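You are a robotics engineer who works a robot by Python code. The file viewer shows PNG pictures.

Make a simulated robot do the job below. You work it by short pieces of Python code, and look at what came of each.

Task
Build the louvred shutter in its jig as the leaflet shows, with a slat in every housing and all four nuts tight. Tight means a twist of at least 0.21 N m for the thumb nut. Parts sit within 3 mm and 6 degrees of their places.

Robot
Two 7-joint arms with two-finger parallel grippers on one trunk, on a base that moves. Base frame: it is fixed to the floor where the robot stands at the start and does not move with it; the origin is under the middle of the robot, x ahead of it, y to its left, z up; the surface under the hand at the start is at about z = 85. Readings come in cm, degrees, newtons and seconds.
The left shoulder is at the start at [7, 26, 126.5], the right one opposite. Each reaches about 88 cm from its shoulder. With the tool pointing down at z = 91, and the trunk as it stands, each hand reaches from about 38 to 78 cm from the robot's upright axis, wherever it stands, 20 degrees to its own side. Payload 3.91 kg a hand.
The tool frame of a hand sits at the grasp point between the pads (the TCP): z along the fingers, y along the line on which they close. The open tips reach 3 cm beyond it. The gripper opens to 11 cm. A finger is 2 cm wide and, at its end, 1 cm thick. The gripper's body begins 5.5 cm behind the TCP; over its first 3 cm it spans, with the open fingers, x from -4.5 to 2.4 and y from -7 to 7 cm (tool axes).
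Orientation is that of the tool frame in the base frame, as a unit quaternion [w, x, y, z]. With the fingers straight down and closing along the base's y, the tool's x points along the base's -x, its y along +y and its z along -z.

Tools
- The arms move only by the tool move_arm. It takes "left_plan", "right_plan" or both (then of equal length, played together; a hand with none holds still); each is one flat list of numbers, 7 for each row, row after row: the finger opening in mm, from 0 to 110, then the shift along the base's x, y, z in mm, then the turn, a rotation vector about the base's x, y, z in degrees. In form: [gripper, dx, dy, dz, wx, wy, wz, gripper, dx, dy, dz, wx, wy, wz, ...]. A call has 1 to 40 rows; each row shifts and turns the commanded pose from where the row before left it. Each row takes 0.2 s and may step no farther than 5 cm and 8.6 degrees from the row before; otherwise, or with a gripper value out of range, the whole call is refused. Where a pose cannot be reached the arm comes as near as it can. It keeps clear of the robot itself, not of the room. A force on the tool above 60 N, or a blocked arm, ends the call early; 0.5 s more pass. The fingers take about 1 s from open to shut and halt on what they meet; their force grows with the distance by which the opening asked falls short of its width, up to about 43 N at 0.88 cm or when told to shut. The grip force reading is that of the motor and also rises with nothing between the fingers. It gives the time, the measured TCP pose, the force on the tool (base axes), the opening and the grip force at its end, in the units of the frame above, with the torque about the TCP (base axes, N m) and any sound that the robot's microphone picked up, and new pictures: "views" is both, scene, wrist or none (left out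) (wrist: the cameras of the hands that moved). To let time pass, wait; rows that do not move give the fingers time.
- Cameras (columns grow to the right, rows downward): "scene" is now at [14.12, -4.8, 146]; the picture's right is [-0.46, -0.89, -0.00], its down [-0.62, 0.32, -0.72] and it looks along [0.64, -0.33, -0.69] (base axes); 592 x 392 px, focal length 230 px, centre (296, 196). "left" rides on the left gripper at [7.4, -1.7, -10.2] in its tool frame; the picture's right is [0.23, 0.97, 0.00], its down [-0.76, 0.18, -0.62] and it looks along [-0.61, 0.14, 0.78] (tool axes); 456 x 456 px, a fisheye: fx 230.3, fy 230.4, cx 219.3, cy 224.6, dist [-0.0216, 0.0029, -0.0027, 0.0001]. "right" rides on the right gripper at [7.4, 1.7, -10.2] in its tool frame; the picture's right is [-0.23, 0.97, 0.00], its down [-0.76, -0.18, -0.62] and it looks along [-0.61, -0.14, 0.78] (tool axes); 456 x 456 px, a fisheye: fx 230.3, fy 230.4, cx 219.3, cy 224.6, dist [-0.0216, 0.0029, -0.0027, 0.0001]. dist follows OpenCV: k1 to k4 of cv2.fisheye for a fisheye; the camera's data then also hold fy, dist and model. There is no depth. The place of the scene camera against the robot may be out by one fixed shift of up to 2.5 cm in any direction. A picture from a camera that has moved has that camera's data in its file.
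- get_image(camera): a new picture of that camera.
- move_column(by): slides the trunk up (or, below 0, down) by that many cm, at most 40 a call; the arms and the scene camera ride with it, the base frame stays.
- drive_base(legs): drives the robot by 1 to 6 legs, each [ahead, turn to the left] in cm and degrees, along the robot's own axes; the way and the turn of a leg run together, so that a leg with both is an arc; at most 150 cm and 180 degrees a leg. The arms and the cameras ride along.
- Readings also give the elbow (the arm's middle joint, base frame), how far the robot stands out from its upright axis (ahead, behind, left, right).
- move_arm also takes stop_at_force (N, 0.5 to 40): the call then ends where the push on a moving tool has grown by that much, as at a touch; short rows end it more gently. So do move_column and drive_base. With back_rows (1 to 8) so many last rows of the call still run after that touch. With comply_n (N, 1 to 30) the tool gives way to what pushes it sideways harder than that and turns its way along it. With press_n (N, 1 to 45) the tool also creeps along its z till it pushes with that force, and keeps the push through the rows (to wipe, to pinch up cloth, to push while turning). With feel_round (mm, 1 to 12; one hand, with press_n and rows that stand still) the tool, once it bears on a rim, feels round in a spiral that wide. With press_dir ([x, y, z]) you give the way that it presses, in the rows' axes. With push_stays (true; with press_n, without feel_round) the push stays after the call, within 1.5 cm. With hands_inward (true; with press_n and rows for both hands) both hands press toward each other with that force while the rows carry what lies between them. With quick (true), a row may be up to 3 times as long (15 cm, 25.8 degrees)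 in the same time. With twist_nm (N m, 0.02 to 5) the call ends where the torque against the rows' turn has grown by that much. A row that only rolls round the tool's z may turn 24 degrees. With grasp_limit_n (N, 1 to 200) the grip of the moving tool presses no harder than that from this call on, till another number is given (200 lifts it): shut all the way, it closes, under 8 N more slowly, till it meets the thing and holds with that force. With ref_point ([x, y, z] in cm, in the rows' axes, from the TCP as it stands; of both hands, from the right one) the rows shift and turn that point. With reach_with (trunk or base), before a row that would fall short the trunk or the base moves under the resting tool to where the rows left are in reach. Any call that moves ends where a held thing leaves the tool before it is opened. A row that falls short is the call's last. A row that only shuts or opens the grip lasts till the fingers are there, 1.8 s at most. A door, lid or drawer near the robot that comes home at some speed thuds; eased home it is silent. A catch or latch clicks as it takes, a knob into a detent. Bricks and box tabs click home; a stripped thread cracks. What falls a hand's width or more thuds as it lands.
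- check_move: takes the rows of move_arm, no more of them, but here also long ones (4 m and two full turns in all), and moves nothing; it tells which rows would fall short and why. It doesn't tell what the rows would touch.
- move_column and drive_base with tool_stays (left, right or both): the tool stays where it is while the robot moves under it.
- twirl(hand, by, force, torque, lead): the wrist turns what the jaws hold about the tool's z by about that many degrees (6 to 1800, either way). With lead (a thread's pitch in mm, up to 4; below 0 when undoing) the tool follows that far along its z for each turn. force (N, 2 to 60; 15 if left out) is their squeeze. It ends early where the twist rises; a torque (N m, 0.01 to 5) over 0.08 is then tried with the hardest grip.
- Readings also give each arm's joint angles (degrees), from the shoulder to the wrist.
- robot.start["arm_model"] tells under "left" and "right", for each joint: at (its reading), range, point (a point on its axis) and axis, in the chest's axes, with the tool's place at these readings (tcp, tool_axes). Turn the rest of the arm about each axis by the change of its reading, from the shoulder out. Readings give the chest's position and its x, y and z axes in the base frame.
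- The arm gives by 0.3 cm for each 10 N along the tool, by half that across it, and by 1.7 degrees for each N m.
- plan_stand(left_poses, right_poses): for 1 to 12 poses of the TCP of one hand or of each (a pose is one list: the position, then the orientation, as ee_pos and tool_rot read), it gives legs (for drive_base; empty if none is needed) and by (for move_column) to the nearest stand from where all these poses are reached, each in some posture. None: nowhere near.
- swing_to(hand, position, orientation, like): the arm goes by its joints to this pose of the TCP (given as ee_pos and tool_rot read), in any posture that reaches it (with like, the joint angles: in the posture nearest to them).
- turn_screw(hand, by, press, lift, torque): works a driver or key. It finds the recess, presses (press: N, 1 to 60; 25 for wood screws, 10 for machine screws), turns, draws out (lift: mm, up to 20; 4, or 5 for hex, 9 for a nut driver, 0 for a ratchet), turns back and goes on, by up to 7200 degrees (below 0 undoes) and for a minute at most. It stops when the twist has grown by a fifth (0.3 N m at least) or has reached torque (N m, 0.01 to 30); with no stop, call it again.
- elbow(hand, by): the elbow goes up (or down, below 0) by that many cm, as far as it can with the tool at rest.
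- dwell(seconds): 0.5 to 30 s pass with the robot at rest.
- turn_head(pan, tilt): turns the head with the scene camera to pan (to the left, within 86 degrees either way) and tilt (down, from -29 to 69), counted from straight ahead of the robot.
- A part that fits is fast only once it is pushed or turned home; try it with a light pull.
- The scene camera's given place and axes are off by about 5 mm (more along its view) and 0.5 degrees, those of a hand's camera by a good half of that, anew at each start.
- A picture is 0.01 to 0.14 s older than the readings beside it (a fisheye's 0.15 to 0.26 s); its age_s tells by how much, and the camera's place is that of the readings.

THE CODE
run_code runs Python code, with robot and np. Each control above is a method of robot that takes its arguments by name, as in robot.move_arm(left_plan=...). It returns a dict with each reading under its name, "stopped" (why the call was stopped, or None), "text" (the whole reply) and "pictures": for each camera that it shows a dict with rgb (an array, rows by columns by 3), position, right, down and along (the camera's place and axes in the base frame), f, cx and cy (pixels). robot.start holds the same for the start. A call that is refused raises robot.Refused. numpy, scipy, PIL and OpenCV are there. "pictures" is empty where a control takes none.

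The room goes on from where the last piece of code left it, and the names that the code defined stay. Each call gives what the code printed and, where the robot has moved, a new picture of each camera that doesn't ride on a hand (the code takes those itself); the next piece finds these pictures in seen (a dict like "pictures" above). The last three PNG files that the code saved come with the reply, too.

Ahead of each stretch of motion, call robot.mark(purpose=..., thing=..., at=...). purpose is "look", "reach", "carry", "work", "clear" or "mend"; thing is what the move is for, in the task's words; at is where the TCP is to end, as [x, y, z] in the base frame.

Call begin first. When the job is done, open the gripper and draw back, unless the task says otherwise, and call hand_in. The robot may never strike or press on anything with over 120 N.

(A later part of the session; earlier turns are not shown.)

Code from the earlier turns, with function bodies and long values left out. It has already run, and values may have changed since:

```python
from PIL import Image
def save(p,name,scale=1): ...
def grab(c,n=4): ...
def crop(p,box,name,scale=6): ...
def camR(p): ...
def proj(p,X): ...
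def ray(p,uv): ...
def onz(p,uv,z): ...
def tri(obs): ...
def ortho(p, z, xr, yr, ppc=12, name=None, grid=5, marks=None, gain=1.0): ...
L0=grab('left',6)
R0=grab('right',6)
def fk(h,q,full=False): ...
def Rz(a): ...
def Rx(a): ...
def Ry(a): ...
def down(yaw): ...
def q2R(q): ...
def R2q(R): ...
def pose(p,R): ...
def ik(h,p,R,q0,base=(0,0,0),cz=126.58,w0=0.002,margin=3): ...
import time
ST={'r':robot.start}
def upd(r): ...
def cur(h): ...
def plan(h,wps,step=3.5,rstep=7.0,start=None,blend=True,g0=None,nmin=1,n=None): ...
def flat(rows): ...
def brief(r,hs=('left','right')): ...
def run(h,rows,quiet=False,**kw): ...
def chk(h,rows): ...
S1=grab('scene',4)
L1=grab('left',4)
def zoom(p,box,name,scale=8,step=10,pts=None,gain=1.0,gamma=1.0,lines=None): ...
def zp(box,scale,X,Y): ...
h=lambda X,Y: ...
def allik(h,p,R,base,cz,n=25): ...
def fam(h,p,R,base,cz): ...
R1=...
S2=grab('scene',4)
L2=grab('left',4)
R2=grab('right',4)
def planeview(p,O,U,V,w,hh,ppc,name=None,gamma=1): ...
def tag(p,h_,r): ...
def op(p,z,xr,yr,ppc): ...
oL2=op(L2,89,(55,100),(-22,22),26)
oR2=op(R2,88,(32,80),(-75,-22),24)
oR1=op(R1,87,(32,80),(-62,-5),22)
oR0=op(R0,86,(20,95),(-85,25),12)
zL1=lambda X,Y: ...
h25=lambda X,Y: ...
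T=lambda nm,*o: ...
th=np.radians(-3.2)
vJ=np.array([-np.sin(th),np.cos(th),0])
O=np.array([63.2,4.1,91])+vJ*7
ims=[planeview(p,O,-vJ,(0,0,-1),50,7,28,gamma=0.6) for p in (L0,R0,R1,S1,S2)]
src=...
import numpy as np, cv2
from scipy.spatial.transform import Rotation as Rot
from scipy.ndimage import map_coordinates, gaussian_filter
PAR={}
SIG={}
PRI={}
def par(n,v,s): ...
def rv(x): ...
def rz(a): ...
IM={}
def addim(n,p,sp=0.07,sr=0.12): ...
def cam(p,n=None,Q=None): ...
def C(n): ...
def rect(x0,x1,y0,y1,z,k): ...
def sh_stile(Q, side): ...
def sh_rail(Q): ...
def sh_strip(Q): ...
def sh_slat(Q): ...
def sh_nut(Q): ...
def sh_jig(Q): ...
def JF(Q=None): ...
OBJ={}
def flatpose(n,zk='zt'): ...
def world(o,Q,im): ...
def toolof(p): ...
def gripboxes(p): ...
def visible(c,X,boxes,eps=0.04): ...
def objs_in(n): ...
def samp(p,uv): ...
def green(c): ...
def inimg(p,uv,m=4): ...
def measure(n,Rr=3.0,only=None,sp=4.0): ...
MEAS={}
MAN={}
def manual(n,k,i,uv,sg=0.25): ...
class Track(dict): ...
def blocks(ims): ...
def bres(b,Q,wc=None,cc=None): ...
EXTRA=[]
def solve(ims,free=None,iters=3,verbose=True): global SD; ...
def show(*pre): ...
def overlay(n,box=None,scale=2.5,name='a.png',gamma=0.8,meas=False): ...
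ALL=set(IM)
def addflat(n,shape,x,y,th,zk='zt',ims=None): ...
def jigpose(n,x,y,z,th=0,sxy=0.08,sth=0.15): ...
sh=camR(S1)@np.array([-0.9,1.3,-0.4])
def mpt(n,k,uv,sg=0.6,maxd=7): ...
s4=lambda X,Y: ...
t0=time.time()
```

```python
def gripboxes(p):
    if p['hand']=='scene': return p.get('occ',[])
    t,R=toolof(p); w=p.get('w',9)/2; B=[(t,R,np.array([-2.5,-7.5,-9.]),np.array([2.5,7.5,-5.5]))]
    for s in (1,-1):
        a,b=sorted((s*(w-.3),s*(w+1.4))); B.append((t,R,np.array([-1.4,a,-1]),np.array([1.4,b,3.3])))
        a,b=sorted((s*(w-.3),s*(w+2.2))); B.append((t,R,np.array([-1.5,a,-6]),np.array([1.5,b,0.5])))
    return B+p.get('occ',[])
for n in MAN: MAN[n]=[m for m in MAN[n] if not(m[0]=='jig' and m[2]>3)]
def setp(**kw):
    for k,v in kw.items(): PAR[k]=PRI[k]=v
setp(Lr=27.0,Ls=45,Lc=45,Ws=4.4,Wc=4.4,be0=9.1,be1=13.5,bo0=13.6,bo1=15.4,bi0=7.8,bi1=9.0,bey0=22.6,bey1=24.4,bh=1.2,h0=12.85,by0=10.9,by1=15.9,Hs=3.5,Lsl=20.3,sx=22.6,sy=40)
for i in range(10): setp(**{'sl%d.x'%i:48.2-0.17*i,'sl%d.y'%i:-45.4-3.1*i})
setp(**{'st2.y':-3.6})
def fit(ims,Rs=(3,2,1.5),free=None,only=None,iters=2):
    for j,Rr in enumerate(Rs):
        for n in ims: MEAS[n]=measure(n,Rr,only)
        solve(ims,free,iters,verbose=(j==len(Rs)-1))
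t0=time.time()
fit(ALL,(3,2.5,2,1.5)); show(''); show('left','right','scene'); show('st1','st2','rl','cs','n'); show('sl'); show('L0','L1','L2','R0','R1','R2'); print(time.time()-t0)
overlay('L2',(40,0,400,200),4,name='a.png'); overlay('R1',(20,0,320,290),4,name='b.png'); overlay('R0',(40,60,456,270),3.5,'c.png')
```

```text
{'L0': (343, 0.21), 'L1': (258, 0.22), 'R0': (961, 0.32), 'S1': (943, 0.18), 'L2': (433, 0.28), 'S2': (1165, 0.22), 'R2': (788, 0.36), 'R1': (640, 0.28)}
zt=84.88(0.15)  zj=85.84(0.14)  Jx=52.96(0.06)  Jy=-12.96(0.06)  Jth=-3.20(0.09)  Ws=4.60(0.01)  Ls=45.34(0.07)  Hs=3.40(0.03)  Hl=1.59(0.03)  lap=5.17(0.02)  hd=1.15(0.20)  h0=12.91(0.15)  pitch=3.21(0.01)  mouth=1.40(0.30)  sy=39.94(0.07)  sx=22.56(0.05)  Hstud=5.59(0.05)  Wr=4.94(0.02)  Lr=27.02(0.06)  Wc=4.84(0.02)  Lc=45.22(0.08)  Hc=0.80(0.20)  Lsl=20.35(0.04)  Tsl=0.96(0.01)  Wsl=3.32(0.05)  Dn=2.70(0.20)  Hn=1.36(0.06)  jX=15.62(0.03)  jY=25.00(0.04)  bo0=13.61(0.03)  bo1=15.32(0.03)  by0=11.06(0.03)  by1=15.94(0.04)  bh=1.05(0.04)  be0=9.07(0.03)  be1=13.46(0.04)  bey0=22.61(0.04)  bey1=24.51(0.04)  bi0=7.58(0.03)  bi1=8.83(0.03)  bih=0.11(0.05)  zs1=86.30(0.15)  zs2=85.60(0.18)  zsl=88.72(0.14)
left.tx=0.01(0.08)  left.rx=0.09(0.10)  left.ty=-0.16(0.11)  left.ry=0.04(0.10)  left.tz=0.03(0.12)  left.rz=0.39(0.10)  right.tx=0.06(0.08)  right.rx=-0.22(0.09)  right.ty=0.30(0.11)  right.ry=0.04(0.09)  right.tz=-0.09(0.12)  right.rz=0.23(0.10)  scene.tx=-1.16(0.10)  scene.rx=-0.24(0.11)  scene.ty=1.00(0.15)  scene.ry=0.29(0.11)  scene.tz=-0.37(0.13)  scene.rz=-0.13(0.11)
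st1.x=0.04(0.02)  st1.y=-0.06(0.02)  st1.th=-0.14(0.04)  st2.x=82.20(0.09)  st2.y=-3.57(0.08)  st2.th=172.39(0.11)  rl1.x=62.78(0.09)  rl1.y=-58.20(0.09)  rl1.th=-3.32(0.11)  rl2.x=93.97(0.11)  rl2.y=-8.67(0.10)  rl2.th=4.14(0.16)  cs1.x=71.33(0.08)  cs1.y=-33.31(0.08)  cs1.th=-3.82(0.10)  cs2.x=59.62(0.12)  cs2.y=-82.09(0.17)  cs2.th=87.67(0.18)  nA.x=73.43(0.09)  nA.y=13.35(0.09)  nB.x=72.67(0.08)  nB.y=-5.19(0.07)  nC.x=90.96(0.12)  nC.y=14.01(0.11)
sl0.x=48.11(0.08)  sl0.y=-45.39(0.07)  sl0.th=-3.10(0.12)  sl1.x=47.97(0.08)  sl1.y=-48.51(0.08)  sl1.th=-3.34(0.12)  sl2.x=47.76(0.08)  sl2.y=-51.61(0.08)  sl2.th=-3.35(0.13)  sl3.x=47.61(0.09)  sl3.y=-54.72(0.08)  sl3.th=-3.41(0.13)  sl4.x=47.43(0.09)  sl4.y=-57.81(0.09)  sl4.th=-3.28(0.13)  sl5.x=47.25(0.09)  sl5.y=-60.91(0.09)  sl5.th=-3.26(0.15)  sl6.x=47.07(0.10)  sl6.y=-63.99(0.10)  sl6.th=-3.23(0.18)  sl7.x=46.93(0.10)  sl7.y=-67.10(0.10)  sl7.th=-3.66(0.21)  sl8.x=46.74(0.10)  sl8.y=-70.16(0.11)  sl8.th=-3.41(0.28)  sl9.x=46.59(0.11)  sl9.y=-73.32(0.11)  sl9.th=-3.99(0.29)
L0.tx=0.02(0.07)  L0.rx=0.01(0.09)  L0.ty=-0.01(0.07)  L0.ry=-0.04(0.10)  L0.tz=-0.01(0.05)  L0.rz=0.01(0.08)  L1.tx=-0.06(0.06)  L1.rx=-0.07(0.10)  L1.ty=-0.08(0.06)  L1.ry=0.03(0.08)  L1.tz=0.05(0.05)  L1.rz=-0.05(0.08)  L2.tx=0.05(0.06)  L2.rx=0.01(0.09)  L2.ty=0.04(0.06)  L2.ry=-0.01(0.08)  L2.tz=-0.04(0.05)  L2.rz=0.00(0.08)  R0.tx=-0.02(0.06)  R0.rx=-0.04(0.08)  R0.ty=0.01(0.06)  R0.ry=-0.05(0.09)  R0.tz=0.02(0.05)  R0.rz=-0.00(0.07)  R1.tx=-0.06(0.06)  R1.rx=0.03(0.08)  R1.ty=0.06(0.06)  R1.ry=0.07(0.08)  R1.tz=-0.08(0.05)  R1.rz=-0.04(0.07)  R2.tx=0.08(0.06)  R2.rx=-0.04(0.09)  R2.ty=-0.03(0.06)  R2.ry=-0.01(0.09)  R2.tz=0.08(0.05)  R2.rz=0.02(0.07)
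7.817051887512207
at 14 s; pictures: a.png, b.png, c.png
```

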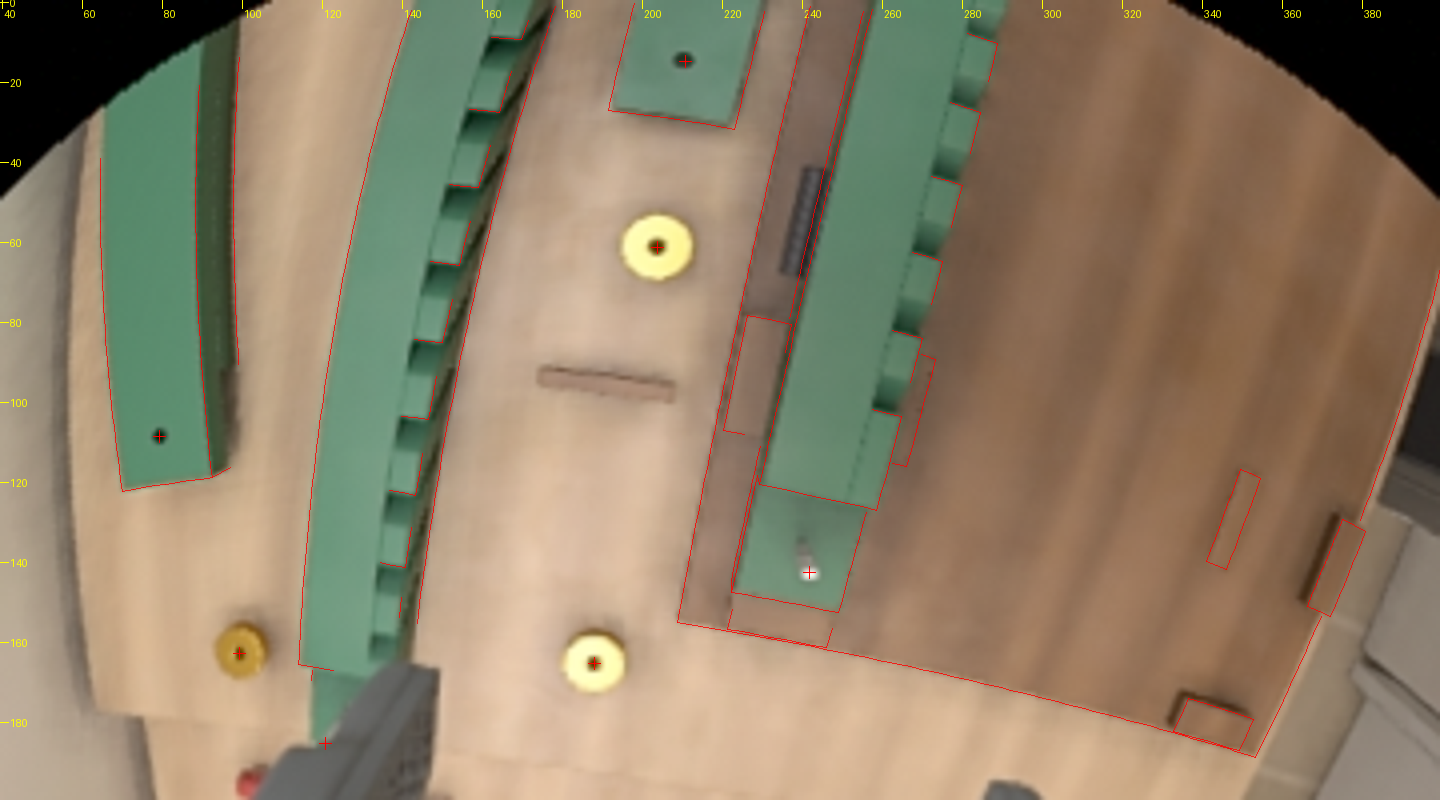

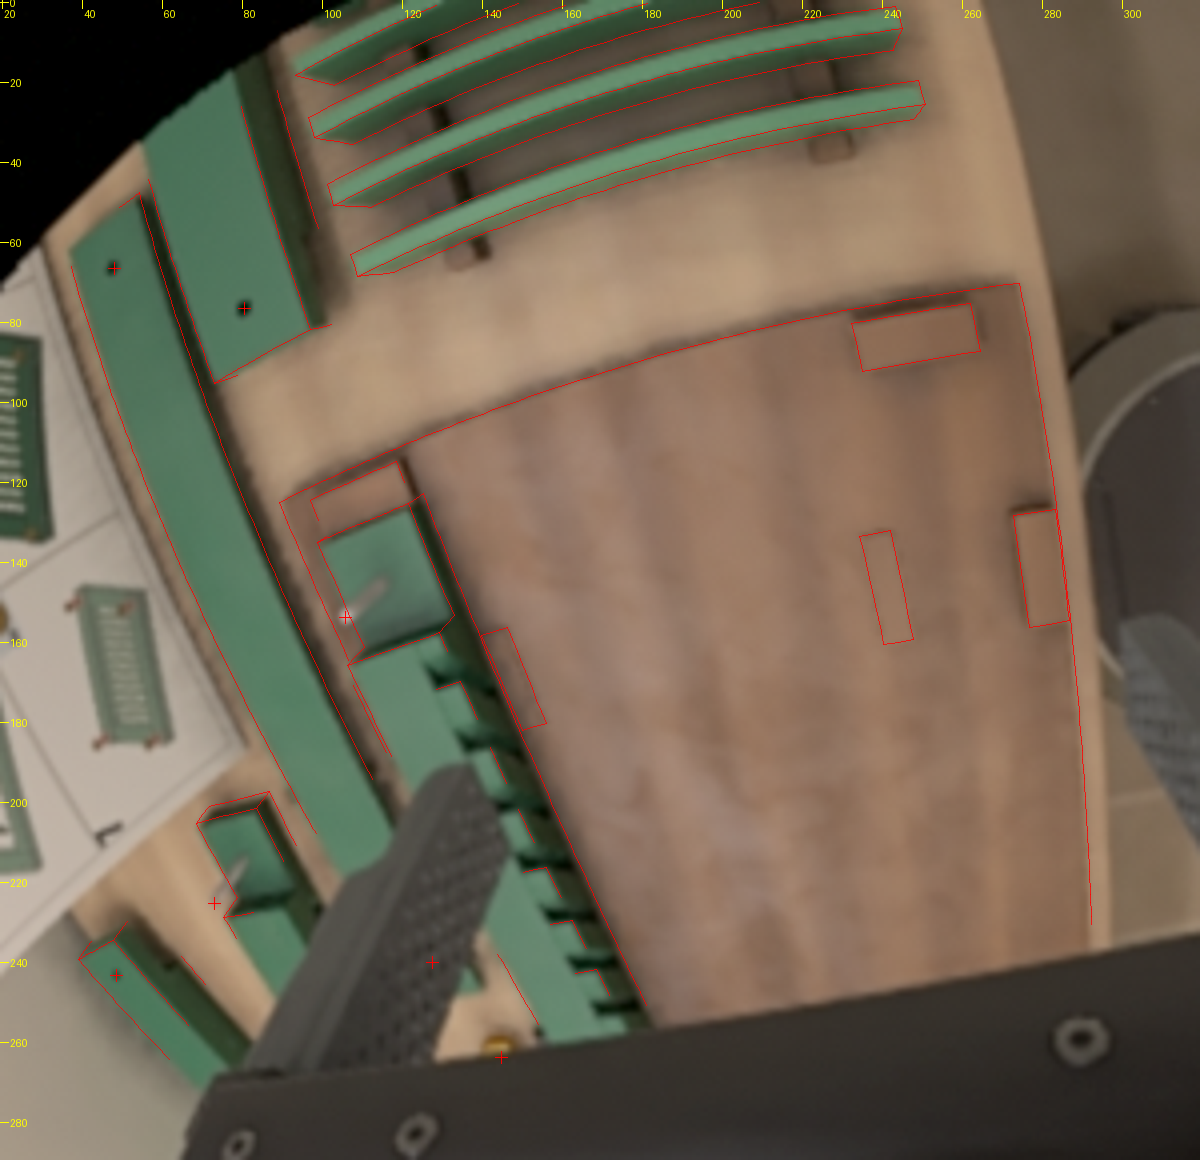

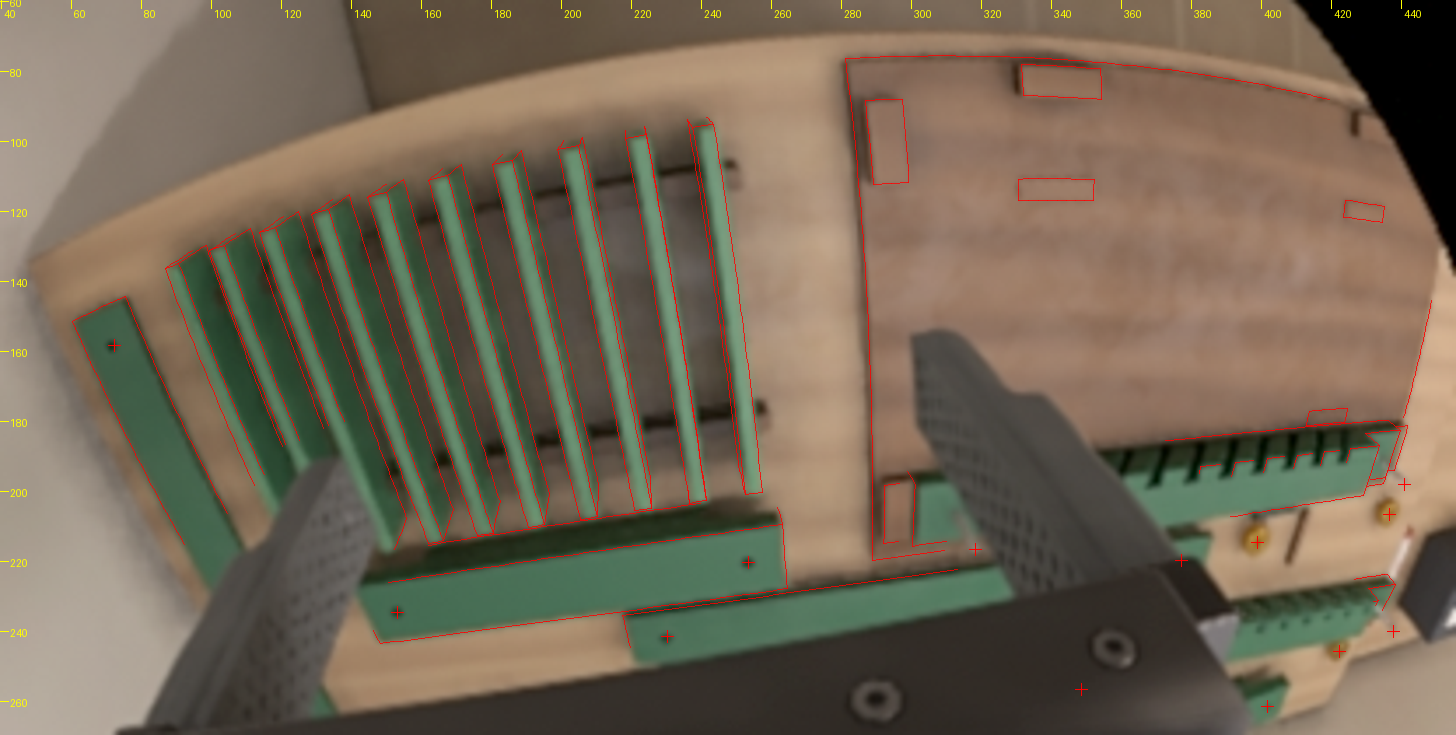

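```python
def measure(n,Rr=3.0,only=None,sp=4.0):
    p=C(n); W={k:world(OBJ[k],PAR,n) for k in objs_in(n)}
    boxes=[b for w in W.values() for b in w[3]]+gripboxes(IM[n]); M=[]
    s=np.arange(-Rr-1,Rr+1.01,0.25)
    if 'lin' not in IM[n]: IM[n]['lin']=gaussian_filter((IM[n]['rgb'].astype(np.float32)/255)**GAM,(0.4,0.4,0))
    pl={'f32':IM[n]['lin']}
    for k,(E0,E1,K,_,PX,P) in W.items():
        if (only and k not in only) or OBJ[k].get('mute'): continue
        ids=[];ts=[]
        for i in range(len(E0)):
            a,b=proj(p,E0[i]),proj(p,E1[i]); Lp=np.linalg.norm(E1[i]-E0[i])*230/np.linalg.norm((E0[i]+E1[i])/2-p['position'])
            if a[0]>-999 and b[0]>-999: Lp=min(Lp*1.5,np.linalg.norm(a-b))
            if Lp<3.5: continue
            m=max(1,int((Lp-3)/sp)+1); mg=min(0.5,2.0/Lp); tt=np.linspace(mg,1-mg,m) if m>1 else [0.5]
            ids+=[i]*m; ts+=list(tt)
        if ids:
            ids=np.array(ids); ts=np.array(ts); D=E1[ids]-E0[ids]; X=E0[ids]+D*ts[:,None]
            uv=proj(p,X); tg=proj(p,X+D/np.linalg.norm(D,axis=1)[:,None]*0.02)-uv
            ok=inimg(p,uv)&visible(p['position'],X,boxes); ids,ts,uv,tg=ids[ok],ts[ok],uv[ok],tg[ok]
            if len(ids):
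                tg/=np.linalg.norm(tg,axis=1)[:,None]+1e-12; nr=np.stack([-tg[:,1],tg[:,0]],1)
                G=uv[:,None]+nr[:,None]*s[None,:,None]
                pr=(samp(pl,G)+samp(pl,G+tg[:,None])+samp(pl,G-tg[:,None]))/3
                for j in range(len(ids)):
                    kd=K[ids[j]]; cl=pr[j]; c=255*np.clip(cl,0,1)**(1/GAM); ss=s[1:-1]
                    sc=255/GAM*max(cl.mean(),1e-3)**(1/GAM-1)
                    g=np.linalg.norm(cl[2:]-cl[:-2],axis=1)*2*sc
                    ga=green(c[0]); gb=green(c[-1]); sg=0.35
                    if kd in('g','gb','m'):
                        if not (ga or gb or green(c).any()): continue
                        if kd=='gb':
                            if ga==gb: continue
                            sg=1.0
                    else:
                        if green(c).any(): continue
                        sg=0.7
                    pk=[i for i in range(1,len(g)-1) if g[i]>=g[i-1] and g[i]>g[i+1] and abs(ss[i])<=Rr and g[i]>7]
                    if not pk: continue
                    i=max(pk,key=lambda i:g[i]*np.exp(-0.5*(ss[i]/(Rr*0.7))**2))
                    o=ss[i]+0.25*0.5*(g[i-1]-g[i+1])/(g[i-1]-2*g[i]+g[i+1])
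                    if p['hand']=='scene': sg*=1.5
                    M.append((k,0,ids[j],ts[j],*(uv[j]+nr[j]*o),*nr[j],sg))
        for i in range(len(PX)):
            uv=proj(p,PX[i:i+1])
            if not(inimg(p,uv,6)[0] and visible(p['position'],PX[i:i+1],boxes)[0]): continue
            rp=P[i][2]*230/np.linalg.norm(PX[i]-p['position'])
            if P[i][1]!='hole' or OBJ[k].get('noholes'): continue
            c=uv[0].copy(); gy,gx=np.mgrid[-1:1.01:.1,-1:1.01:.1]; off=np.stack([gx,gy],-1)
            for it,rad in enumerate((rp+Rr,rp+1.8,rp+1.5)):
                G=c+off*rad; I=samp(p,G)[...,1]; rr=np.hypot(gx,gy); bg=np.median(I[(rr>0.8)&(rr<=1)]); lo=I[rr<=1].min()
                w=np.clip((bg-I)-(bg-lo)*0.4,0,None)*(rr<=1)
                if bg-lo<10 or w.sum()==0: c=None; break
                c=(G*w[...,None]).sum((0,1))/w.sum()
            if c is not None:
                sg=0.15 if p['hand']!='scene' else 0.3
                M+=[(k,1,i,0,*c,1,0,sg),(k,1,i,0,*c,0,1,sg)]
    return M
for GAM in (2.2,1.0):
    for n in IM: IM[n].pop('lin',None)
    fit(ALL,(2,1.5,1.5)); show(''); show('left','right','scene'); show('st1','st2','rl','cs','n')
```

```text
{'L0': (343, 0.23), 'L1': (260, 0.19), 'R0': (932, 0.17), 'S1': (946, 0.15), 'L2': (462, 0.17), 'S2': (1176, 0.12), 'R2': (876, 0.2), 'R1': (680, 0.19)}
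zt=84.76(0.15)  zj=85.71(0.14)  Jx=53.00(0.06)  Jy=-12.98(0.06)  Jth=-3.19(0.09)  Ws=4.46(0.01)  Ls=45.35(0.07)  Hs=3.53(0.03)  Hl=1.81(0.04)  lap=5.19(0.02)  hd=1.15(0.20)  h0=12.95(0.15)  pitch=3.21(0.01)  mouth=1.40(0.30)  sy=40.00(0.06)  sx=22.54(0.05)  Hstud=5.67(0.05)  Wr=4.88(0.02)  Lr=27.07(0.06)  Wc=4.62(0.02)  Lc=45.00(0.08)  Hc=0.80(0.20)  Lsl=20.18(0.04)  Tsl=0.72(0.01)  Wsl=3.57(0.07)  Dn=2.70(0.20)  Hn=1.47(0.06)  jX=15.65(0.03)  jY=25.04(0.04)  bo0=13.62(0.03)  bo1=15.31(0.03)  by0=11.10(0.03)  by1=15.94(0.04)  bh=1.16(0.04)  be0=9.10(0.03)  be1=13.44(0.04)  bey0=22.66(0.04)  bey1=24.52(0.04)  bi0=7.56(0.03)  bi1=8.79(0.03)  bih=0.28(0.05)  zs1=86.62(0.15)  zs2=86.22(0.19)  zsl=88.93(0.14)
left.tx=-0.02(0.08)  left.rx=0.09(0.11)  left.ty=-0.18(0.11)  left.ry=0.04(0.09)  left.tz=0.04(0.12)  left.rz=0.38(0.10)  right.tx=0.03(0.08)  right.rx=-0.14(0.09)  right.ty=0.30(0.11)  right.ry=0.07(0.09)  right.tz=0.00(0.12)  right.rz=0.19(0.10)  scene.tx=-1.22(0.10)  scene.rx=-0.23(0.11)  scene.ty=0.97(0.15)  scene.ry=0.32(0.11)  scene.tz=-0.35(0.13)  scene.rz=-0.16(0.11)
st1.x=0.04(0.02)  st1.y=-0.06(0.02)  st1.th=-0.07(0.04)  st2.x=82.25(0.09)  st2.y=-3.57(0.08)  st2.th=172.55(0.10)  rl1.x=62.84(0.09)  rl1.y=-58.21(0.09)  rl1.th=-3.21(0.11)  rl2.x=93.99(0.11)  rl2.y=-8.67(0.10)  rl2.th=4.14(0.17)  cs1.x=71.34(0.08)  cs1.y=-33.30(0.08)  cs1.th=-3.89(0.10)  cs2.x=59.44(0.12)  cs2.y=-81.46(0.18)  cs2.th=87.82(0.20)  nA.x=73.45(0.09)  nA.y=13.34(0.09)  nB.x=72.71(0.08)  nB.y=-5.20(0.08)  nC.x=90.98(0.12)  nC.y=14.00(0.11)
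{'L0': (345, 0.24), 'L1': (265, 0.16), 'R0': (941, 0.18), 'S1': (948, 0.13), 'L2': (458, 0.15), 'S2': (1179, 0.1), 'R2': (887, 0.17), 'R1': (697, 0.15)}
zt=84.83(0.15)  zj=85.77(0.14)  Jx=52.96(0.06)  Jy=-12.99(0.06)  Jth=-3.21(0.09)  Ws=4.48(0.01)  Ls=44.95(0.07)  Hs=3.43(0.03)  Hl=1.74(0.04)  lap=4.99(0.02)  hd=1.15(0.20)  h0=12.89(0.15)  pitch=3.20(0.01)  mouth=1.40(0.30)  sy=39.95(0.06)  sx=22.53(0.05)  Hstud=5.61(0.05)  Wr=4.91(0.02)  Lr=26.99(0.06)  Wc=4.52(0.02)  Lc=44.89(0.08)  Hc=0.80(0.20)  Lsl=20.18(0.04)  Tsl=0.78(0.01)  Wsl=3.47(0.07)  Dn=2.70(0.20)  Hn=1.37(0.06)  jX=15.61(0.03)  jY=25.01(0.04)  bo0=13.59(0.03)  bo1=15.30(0.03)  by0=11.08(0.03)  by1=15.92(0.04)  bh=1.09(0.04)  be0=9.06(0.03)  be1=13.43(0.04)  bey0=22.63(0.04)  bey1=24.52(0.04)  bi0=7.55(0.03)  bi1=8.78(0.03)  bih=0.28(0.05)  zs1=86.50(0.15)  zs2=86.31(0.19)  zsl=88.91(0.14)
left.tx=-0.03(0.08)  left.rx=0.16(0.11)  left.ty=-0.17(0.11)  left.ry=0.06(0.09)  left.tz=0.10(0.12)  left.rz=0.43(0.10)  right.tx=-0.01(0.08)  right.rx=-0.23(0.09)  right.ty=0.25(0.11)  right.ry=0.14(0.09)  right.tz=-0.04(0.12)  right.rz=0.22(0.10)  scene.tx=-1.28(0.10)  scene.rx=-0.24(0.11)  scene.ty=0.99(0.15)  scene.ry=0.37(0.11)  scene.tz=-0.28(0.13)  scene.rz=-0.20(0.11)
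st1.x=0.03(0.02)  st1.y=-0.02(0.02)  st1.th=-0.03(0.04)  st2.x=82.15(0.09)  st2.y=-3.58(0.08)  st2.th=172.59(0.10)  rl1.x=62.80(0.09)  rl1.y=-58.19(0.09)  rl1.th=-3.32(0.11)  rl2.x=93.90(0.11)  rl2.y=-8.68(0.10)  rl2.th=4.23(0.16)  cs1.x=71.36(0.08)  cs1.y=-33.32(0.08)  cs1.th=-3.94(0.10)  cs2.x=59.41(0.12)  cs2.y=-81.36(0.18)  cs2.th=88.00(0.20)  nA.x=73.40(0.09)  nA.y=13.31(0.09)  nB.x=72.66(0.08)  nB.y=-5.21(0.08)  nC.x=90.88(0.12)  nC.y=13.95(0.11)
at 14 s; pictures: none, as the robot has not moved
```

```python
GAM=1.0
PRESENT=set(OBJ)
LOG=[]
def snap(n,c,k=3,**kw):
    p=grab(c,k); tag(p,c,ST['r']); addim(n,p,**kw)
    for o in PRESENT: OBJ[o]['ims'].add(n)
    if c!='scene':
        t,R=toolof(p); d=p['tR'].T@(t-p['tp']); e=np.degrees(Rot.from_matrix(p['tR'].T@R).as_rotvec()); LOG.append((n,c,d,e))
        print(n,'cam-derived tool minus reading (tool axes)',np.round(d,2),np.round(e,2))
    return p
def pos(k,n=None): return OBJ[k]['pose'](PAR,n)
g=np.array([PAR['st2.x'],PAR['st2.y'],0]); yaw=PAR['st2.th']-90
rows=plan('left',[(g+[-2,1.2,103],down(yaw),75),(g+[0,0,96],down(yaw),72)])
c=chk('left',np.vstack([rows,[[72,0,0,-74,0,0,0]]]))
if 'every row' in c['text']:
    robot.mark(purpose='reach',thing='second stile',at=list(g+[0,0,88.7]))
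    r=run('left',rows)
    snap('L3','left'); ALL.add('L3')
    fit(['L3'],(4,2.5),free=lambda k:k.startswith('L3'))
    fit(ALL,(1.5,)); show(''); show('left','st2','L3','rl2','nC')
    overlay('L3',name='a.png')
```

```text
check: every row is in reach
left p [82.12, -3.45, 95.69] x [-0.131 -0.991 -0.   ] z [ 0.  0. -1.] F [-0.4, -0.1, -0.3] T [-0.03, -0.01, -0.02] w 7.19 gf 0.1 q [98.9, -1.4, -130.2, 53.2, -60.9, 30.6, -125.9] el [61.59, 8.41, 129.57]
t 17.1 ["left joints allow a turn about the tool's z of: [60.0, -320.0]"]
L3 cam-derived tool minus reading (tool axes) [-0.05 -0.07 -0.13] [-0.12  0.17 -0.05]
{'L3': (515, 0.25)}
{'L0': (345, 0.23), 'L3': (481, 0.16), 'L1': (266, 0.16), 'R0': (941, 0.18), 'S1': (948, 0.13), 'L2': (457, 0.16), 'S2': (1179, 0.09), 'R2': (888, 0.16), 'R1': (699, 0.15)}
zt=84.89(0.14)  zj=85.80(0.14)  Jx=52.96(0.06)  Jy=-12.95(0.05)  Jth=-3.13(0.08)  Ws=4.50(0.01)  Ls=44.94(0.06)  Hs=3.42(0.02)  Hl=1.73(0.03)  lap=4.99(0.02)  hd=1.15(0.20)  h0=12.89(0.15)  pitch=3.20(0.01)  mouth=1.39(0.30)  sy=39.96(0.05)  sx=22.51(0.04)  Hstud=5.60(0.05)  Wr=4.89(0.02)  Lr=26.97(0.05)  Wc=4.49(0.02)  Lc=44.92(0.06)  Hc=0.80(0.20)  Lsl=20.17(0.03)  Tsl=0.78(0.01)  Wsl=3.47(0.07)  Dn=2.70(0.20)  Hn=1.37(0.04)  jX=15.60(0.03)  jY=24.99(0.04)  bo0=13.60(0.03)  bo1=15.31(0.03)  by0=11.05(0.03)  by1=15.91(0.03)  bh=1.03(0.03)  be0=9.07(0.03)  be1=13.44(0.03)  bey0=22.62(0.04)  bey1=24.51(0.04)  bi0=7.54(0.03)  bi1=8.79(0.03)  bih=0.29(0.04)  zs1=86.53(0.14)  zs2=86.29(0.19)  zsl=88.93(0.14)
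left.tx=0.04(0.07)  left.rx=0.02(0.08)  left.ty=-0.26(0.10)  left.ry=0.07(0.08)  left.tz=0.08(0.12)  left.rz=0.32(0.09)  st2.x=82.11(0.08)  st2.y=-3.50(0.07)  st2.th=172.63(0.09)  rl2.x=93.85(0.09)  rl2.y=-8.58(0.09)  rl2.th=4.29(0.13)  nC.x=90.82(0.10)  nC.y=14.04(0.09)  L3.tx=-0.01(0.05)  L3.rx=0.04(0.08)  L3.ty=-0.10(0.05)  L3.ry=-0.02(0.07)  L3.tz=-0.08(0.04)  L3.rz=0.03(0.07)
at 17 s; pictures: scene, a.png
```

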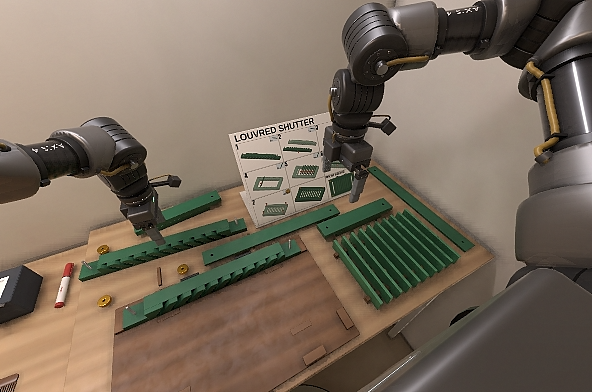

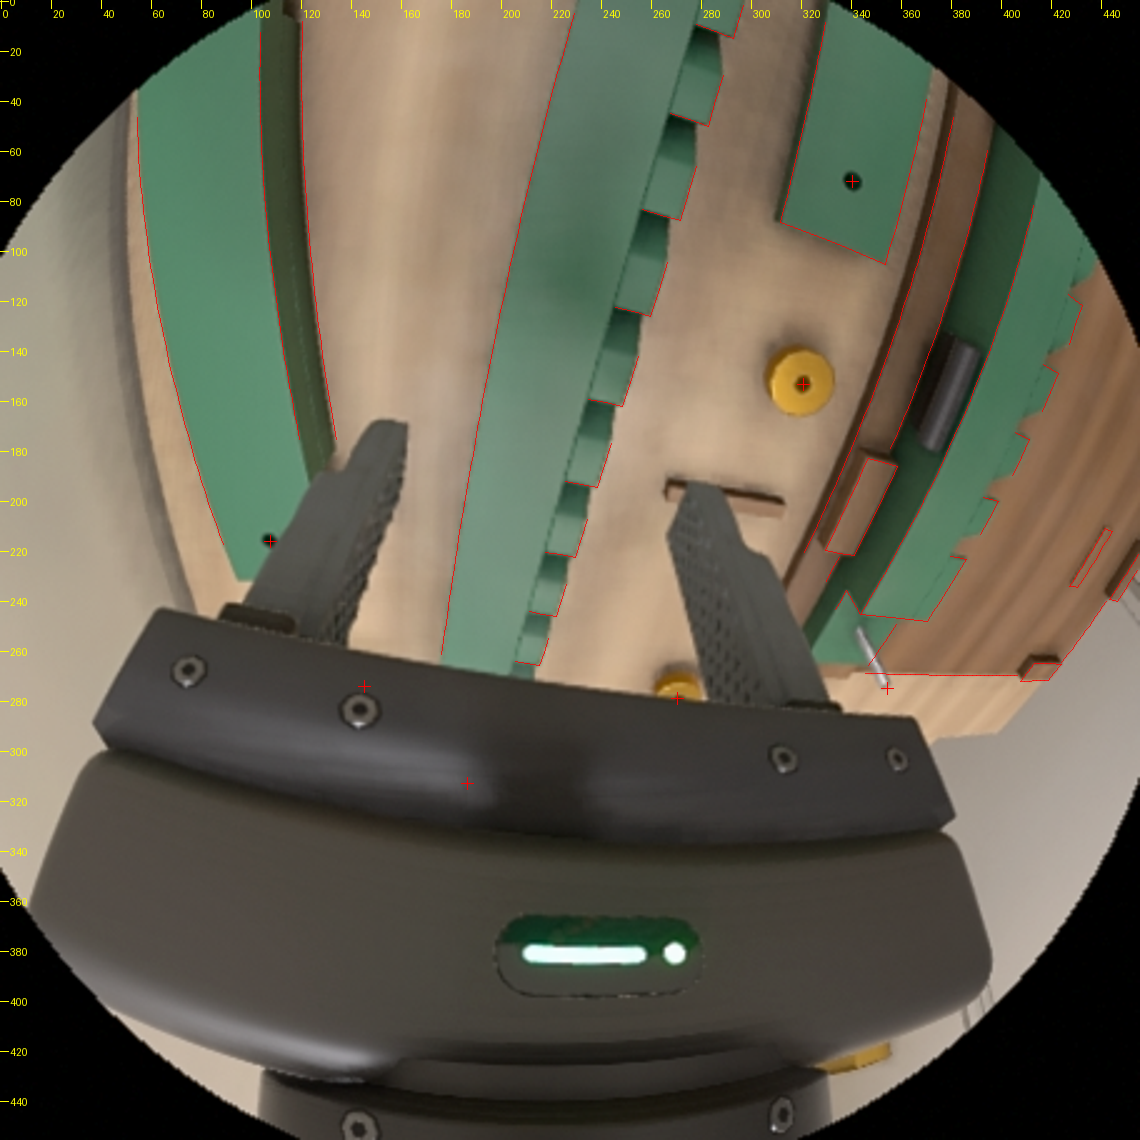

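```python
def grip(h_,w,**kw): return run(h_,[[w,0,0,0,0,0,0]],**kw)
g=np.array([PAR['st2.x'],PAR['st2.y'],88.7]); yaw=PAR['st2.th']-90
rows=plan('left',[(g,down(yaw),64)],step=2.5)
r=run('left',np.vstack([rows,[[0,0,0,0,0,0,0]]]))
snap('L4','left'); fit(['L4'],(4,2.5,1.5),free=lambda k:k.startswith('L4'),only=PRESENT-{'st2'}); show('L4')
overlay('L4',name='a.png')
```

```text
left p [82.08, -3.52, 88.86] x [-0.131 -0.991  0.003] z [-0.    -0.003 -1.   ] F [-1.1, -0.1, 0.7] T [-0.02, -0.04, 0.01] w 4.45 gf 43.0 q [90.1, -3.2, -130.5, 45.6, -58.5, 27.1, -128.8] el [61.64, 7.37, 124.09]
t 19.5 ["left joints allow a turn about the tool's z of: [60.0, -350.0]"]
L4 cam-derived tool minus reading (tool axes) [ 0.14  0.11 -0.13] [ 0.07  0.08 -0.11]
{'L4': (298, 0.12)}
L4.tx=0.13(0.02)  L4.rx=0.02(0.06)  L4.ty=0.06(0.02)  L4.ry=-0.16(0.04)  L4.tz=-0.16(0.01)  L4.rz=-0.07(0.05)
at 20 s; pictures: scene, a.png
```

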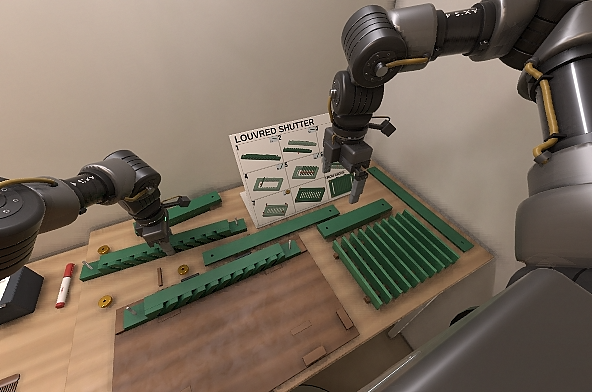

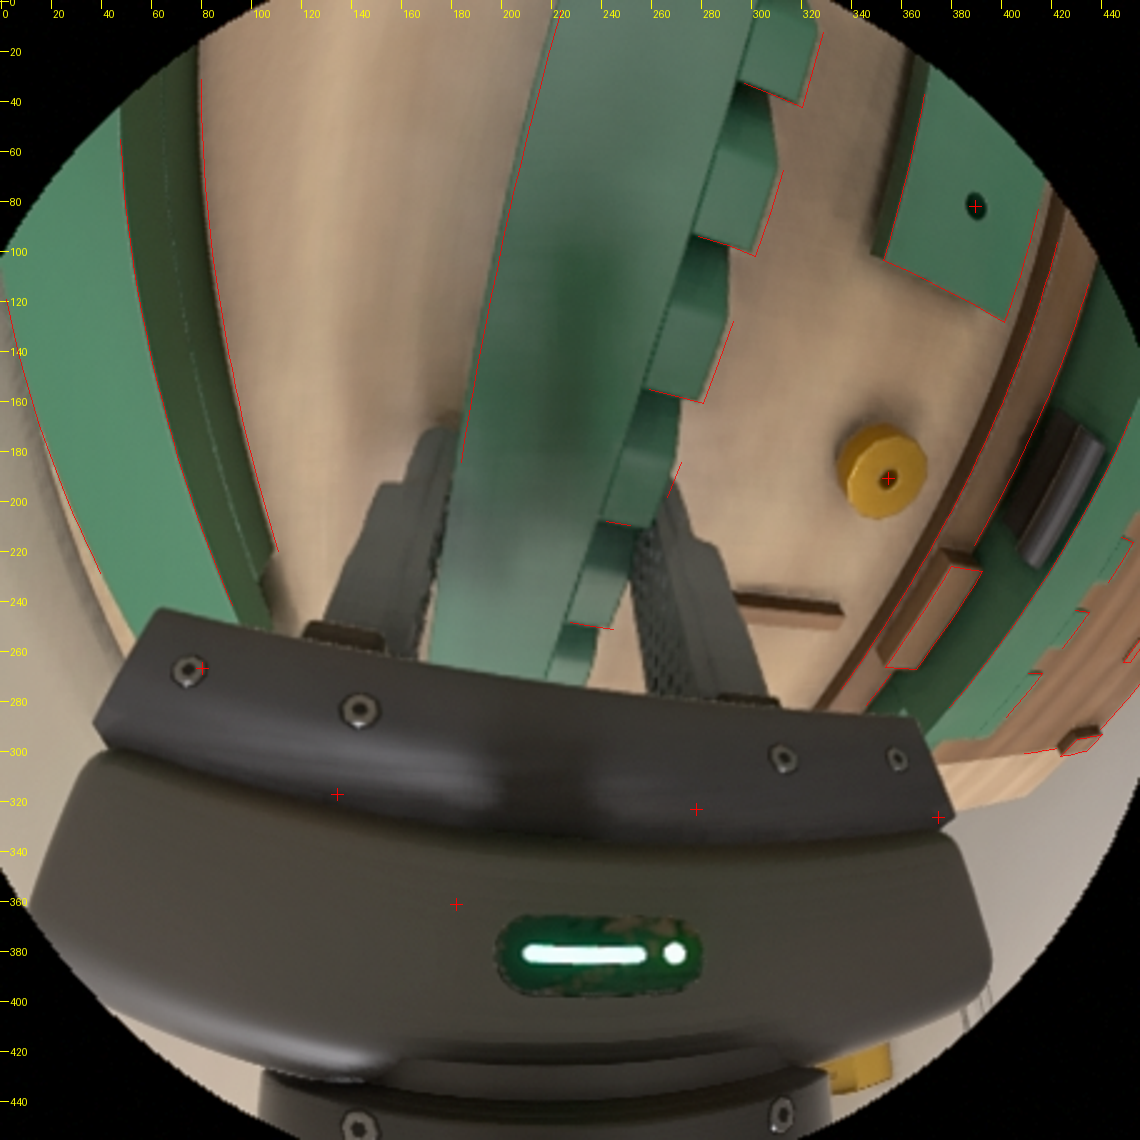

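```python
MOUNT={}
for c,s in (('left',1),('right',-1)):
    M=np.array([[0.2265*s,0.974,0],[-0.761,0.177*s,-0.624],[-0.608,0.141*s,0.7815]]).T; u,_,vt=np.linalg.svd(M); MOUNT[c]=(np.array([7.25,-1.75*s,-10.2]),u@vt)
def fuse(p):
    if p['hand']=='scene' or 'tp' not in p or p.get('fused'): return
    t,R=toolof(p); p['gt'],p['gR']=t,R
    t=0.75*p['tp']+0.25*t; R=rv(0.4*np.degrees(Rot.from_matrix(R@p['tR'].T).as_rotvec()))@p['tR']
    m,M=MOUNT[p['hand']]; Rc=R@M; p.update(position=t+R@m,right=Rc[:,0],down=Rc[:,1],along=Rc[:,2],fused=True,ft=t,fR=R)
def xz(x,z):
    x=np.array(x,float); z=np.array(z,float); M=np.stack([x,np.cross(z,x),z],1); u,_,vt=np.linalg.svd(M); return u@vt
L1.update(tp=np.array([52.19,18.29,114.05]),tR=xz([-0.052,-0.999,-0.006],[0.003,0.006,-1])); R1.update(tp=np.array([46.05,-31.99,111.05]),tR=xz([-0.057,-0.998,0],[0.003,0,-1]))
for p in IM.values(): fuse(p)
def snap(n,c,k=3,**kw):
    p=grab(c,k); tag(p,c,ST['r']); fuse(p); addim(n,p,**kw)
    for o in PRESENT: OBJ[o]['ims'].add(n)
    return p
def tool(n,Q=None):
    Q=Q or PAR; p=IM[n]; D=rv([Q[n+'.r'+k] for k in 'xyz']); c=p['position']+np.array([Q[n+'.t'+k] for k in 'xyz'])
    return c+D@(p['ft']-p['position']),D@p['fR']
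def hold(name,shape,t0,R0_,st=(0.15,0.05,0.15),sr=(0.3,0.7,0.3)):
    "object riding in the tool frame at t0,R0_"
    for k,a,b,c_ in zip('xyz',t0,st,sr): par(name+'.'+k,a,b); par(name+'.r'+k,0,c_)
    def rel(Q=None):
        Q=Q or PAR; return np.array([Q[name+'.'+k] for k in 'xyz']),rv([Q[name+'.r'+k] for k in 'xyz'])@R0_
    def f(Q,im):
        t,R=tool(im,Q); a,B=rel(Q); return t+R@a,R@B
    OBJ[name]=dict(shape=shape,pose=f,ims=set(),dyn=True,rel=rel); PRESENT.add(name)
def relto(n,k):
    t,R=tool(n); a,B=pos(k,n); return R.T@(a-t),R.T@B
def snapR(B):
    return np.round(B)
ALL.add('L4'); OBJ['st2']['ims'].discard('L4'); PRESENT.discard('st2')
a,B=relto('L4','st2'); print(a,B)
hold('h_st',lambda Q:sh_stile(Q,1),[a[0],0,a[2]],snapR(B)); OBJ['h_st']['ims'].add('L4')
fit(ALL,(2,1.5)); show(''); show('left','right','h_st'); show('L','R')
J,RJ=JF(); tgt=J+RJ@np.array([-11.25,0,0]); yw=PAR['Jth']+270
p0=cur('left')[0]
rows=plan('left',[(p0+[0,0,6],None),((76,-4,101),down(90)),((63,-6,102),down(135)),((57,-9,102),down(200)),((48,-11.5,100),down(255)),((tgt[0]+0.3,tgt[1],92.6),down(yw))],rstep=7.5)
print(len(rows),tgt); c=chk('left',rows)
```

```text
[0.00928692 0.11497088 3.84022154] [[ 0.00335583  0.99999066  0.00272189]
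 [ 0.99998846 -0.00334644 -0.00344651]
 [-0.00343737  0.00273342 -0.99999036]]
{'L0': (367, 0.21), 'L3': (479, 0.12), 'L1': (265, 0.16), 'R0': (945, 0.17), 'S1': (953, 0.12), 'L2': (456, 0.16), 'L4': (379, 0.16), 'S2': (1181, 0.09), 'R2': (894, 0.16), 'R1': (700, 0.15)}
zt=84.92(0.11)  zj=85.83(0.11)  Jx=52.86(0.04)  Jy=-12.96(0.05)  Jth=-3.13(0.07)  Ws=4.50(0.01)  Ls=44.95(0.05)  Hs=3.39(0.02)  Hl=1.70(0.02)  lap=5.00(0.01)  hd=1.15(0.20)  h0=12.89(0.15)  pitch=3.20(0.00)  mouth=1.37(0.30)  sy=39.96(0.05)  sx=22.51(0.04)  Hstud=5.57(0.05)  Wr=4.88(0.01)  Lr=26.96(0.05)  Wc=4.48(0.01)  Lc=44.93(0.05)  Hc=0.80(0.20)  Lsl=20.18(0.03)  Tsl=0.78(0.01)  Wsl=3.47(0.07)  Dn=2.70(0.20)  Hn=1.36(0.03)  jX=15.57(0.02)  jY=24.99(0.03)  bo0=13.61(0.03)  bo1=15.32(0.02)  by0=11.04(0.03)  by1=15.94(0.03)  bh=0.97(0.02)  be0=9.08(0.03)  be1=13.44(0.03)  bey0=22.62(0.03)  bey1=24.51(0.03)  bi0=7.55(0.03)  bi1=8.80(0.03)  bih=0.24(0.04)  zs1=86.54(0.11)  zs2=86.32(0.16)  zsl=88.92(0.11)
left.tx=0.13(0.05)  left.rx=0.04(0.07)  left.ty=-0.27(0.08)  left.ry=0.04(0.07)  left.tz=0.07(0.09)  left.rz=0.29(0.08)  right.tx=0.06(0.07)  right.rx=-0.25(0.08)  right.ty=0.20(0.09)  right.ry=0.14(0.09)  right.tz=-0.10(0.10)  right.rz=0.18(0.09)  h_st.x=-0.02(0.06)  h_st.rx=-0.07(0.29)  h_st.y=-0.02(0.04)  h_st.ry=-0.16(0.16)  h_st.z=3.86(0.10)  h_st.rz=0.03(0.11)
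L0.tx=-0.01(0.06)  L0.rx=0.02(0.07)  L0.ty=-0.03(0.06)  L0.ry=-0.12(0.08)  L0.tz=0.07(0.05)  L0.rz=0.04(0.07)  L1.tx=-0.03(0.05)  L1.rx=-0.12(0.09)  L1.ty=-0.06(0.06)  L1.ry=0.01(0.07)  L1.tz=0.01(0.04)  L1.rz=-0.08(0.07)  L2.tx=0.02(0.04)  L2.rx=0.00(0.08)  L2.ty=0.13(0.05)  L2.ry=0.05(0.07)  L2.tz=-0.04(0.04)  L2.rz=0.02(0.06)  R0.tx=0.00(0.06)  R0.rx=0.04(0.08)  R0.ty=0.01(0.06)  R0.ry=-0.08(0.09)  R0.tz=-0.04(0.05)  R0.rz=-0.03(0.07)  R1.tx=-0.01(0.05)  R1.rx=-0.01(0.08)  R1.ty=0.01(0.05)  R1.ry=0.01(0.08)  R1.tz=0.00(0.05)  R1.rz=-0.00(0.07)  R2.tx=0.02(0.05)  R2.rx=-0.03(0.09)  R2.ty=-0.01(0.05)  R2.ry=-0.02(0.08)  R2.tz=0.06(0.05)  R2.rz=0.02(0.07)  Ls=44.95(0.05)  Lr=26.96(0.05)  Lc=44.93(0.05)  Lsl=20.18(0.03)  L3.tx=0.02(0.04)  L3.rx=0.01(0.07)  L3.ty=-0.06(0.04)  L3.ry=0.09(0.07)  L3.tz=0.02(0.04)  L3.rz=0.02(0.06)  L4.tx=0.00(0.04)  L4.rx=-0.02(0.08)  L4.ty=-0.01(0.04)  L4.ry=-0.16(0.07)  L4.tz=-0.07(0.04)  L4.rz=-0.04(0.07)
30 [ 41.62321658 -12.34746732  85.83211388]
check: every row is in reach
at 20 s; pictures: scene
```

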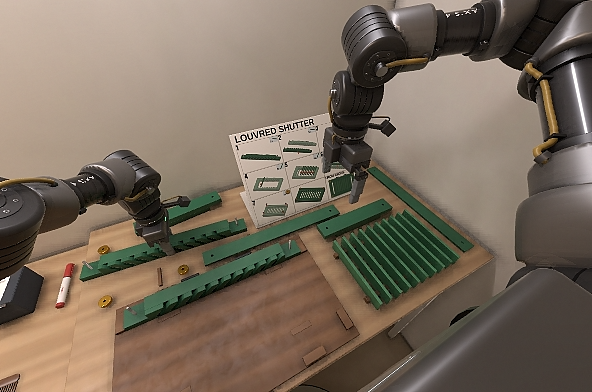

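```python
rows=plan('left',[(p0+[0,0,6],None),((76,-4,101),down(90)),((63,-6,102),down(135)),((57,-9,102),down(200)),((48,-11.5,100),down(255)),((tgt[0]+0.1,tgt[1],92.2),down(yw))],rstep=7.5)
robot.mark(purpose='carry',thing='second stile',at=[tgt[0],tgt[1],89.7])
r=run('left',rows)
snap('L5','left'); snap('R3','right'); snap('S3','scene')
hold('h_st5',lambda Q:sh_stile(Q,1),*OBJ['h_st']['rel'](),st=(0.1,0.05,0.1),sr=(0.2,1,0.2)); OBJ['h_st5']['ims'].add('L5'); PRESENT.discard('h_st')
for n in ('L5','R3','S3'): OBJ['h_st']['ims'].discard(n)
fit(['L5'],(4,2.5,1.5),free=lambda k:k.startswith(('L5','h_st5'))); show('L5','h_st5')
def inJ(t,R=None):
    J,RJ=JF(); a=RJ.T@(np.array(t)-J)
    return np.round(a,2) if R is None else (np.round(a,2),np.round(Rot.from_matrix(RJ.T@R).as_euler('xyz',degrees=True),2))
print(inJ(*pos('h_st5','L5')))
overlay('L5',name='a.png'); save(IM['R3'],'b.png',2)
```

```text
left p [41.8, -12.32, 92.43] x [ 0.061  0.998 -0.003] z [-0.    -0.003 -1.   ] F [-0.1, -0.3, -2.4] T [-0.02, -0.02, 0.01] w 4.45 gf 42.7 q [93.5, -13.6, -111.8, 131.7, -70.6, -12.4, 141.4] el [59.59, 0.04, 127.55]
t 26.3 ["left joints allow a turn about the tool's z of: [310.0, -30.0]"]
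{'L5': (207, 0.13)}
L5.tx=-0.01(0.03)  L5.rx=-0.07(0.07)  L5.ty=-0.11(0.03)  L5.ry=-0.18(0.07)  L5.tz=0.12(0.03)  L5.rz=-0.22(0.04)  h_st5.x=-0.03(0.01)  h_st5.rx=0.01(0.19)  h_st5.y=-0.03(0.01)  h_st5.ry=-0.27(0.13)  h_st5.z=3.84(0.01)  h_st5.rz=0.01(0.07)
(array([-11.04,  -0.06,   2.89]), array([-0.6 , -0.28, -0.57]))
at 26 s; pictures: scene, a.png, b.png
```

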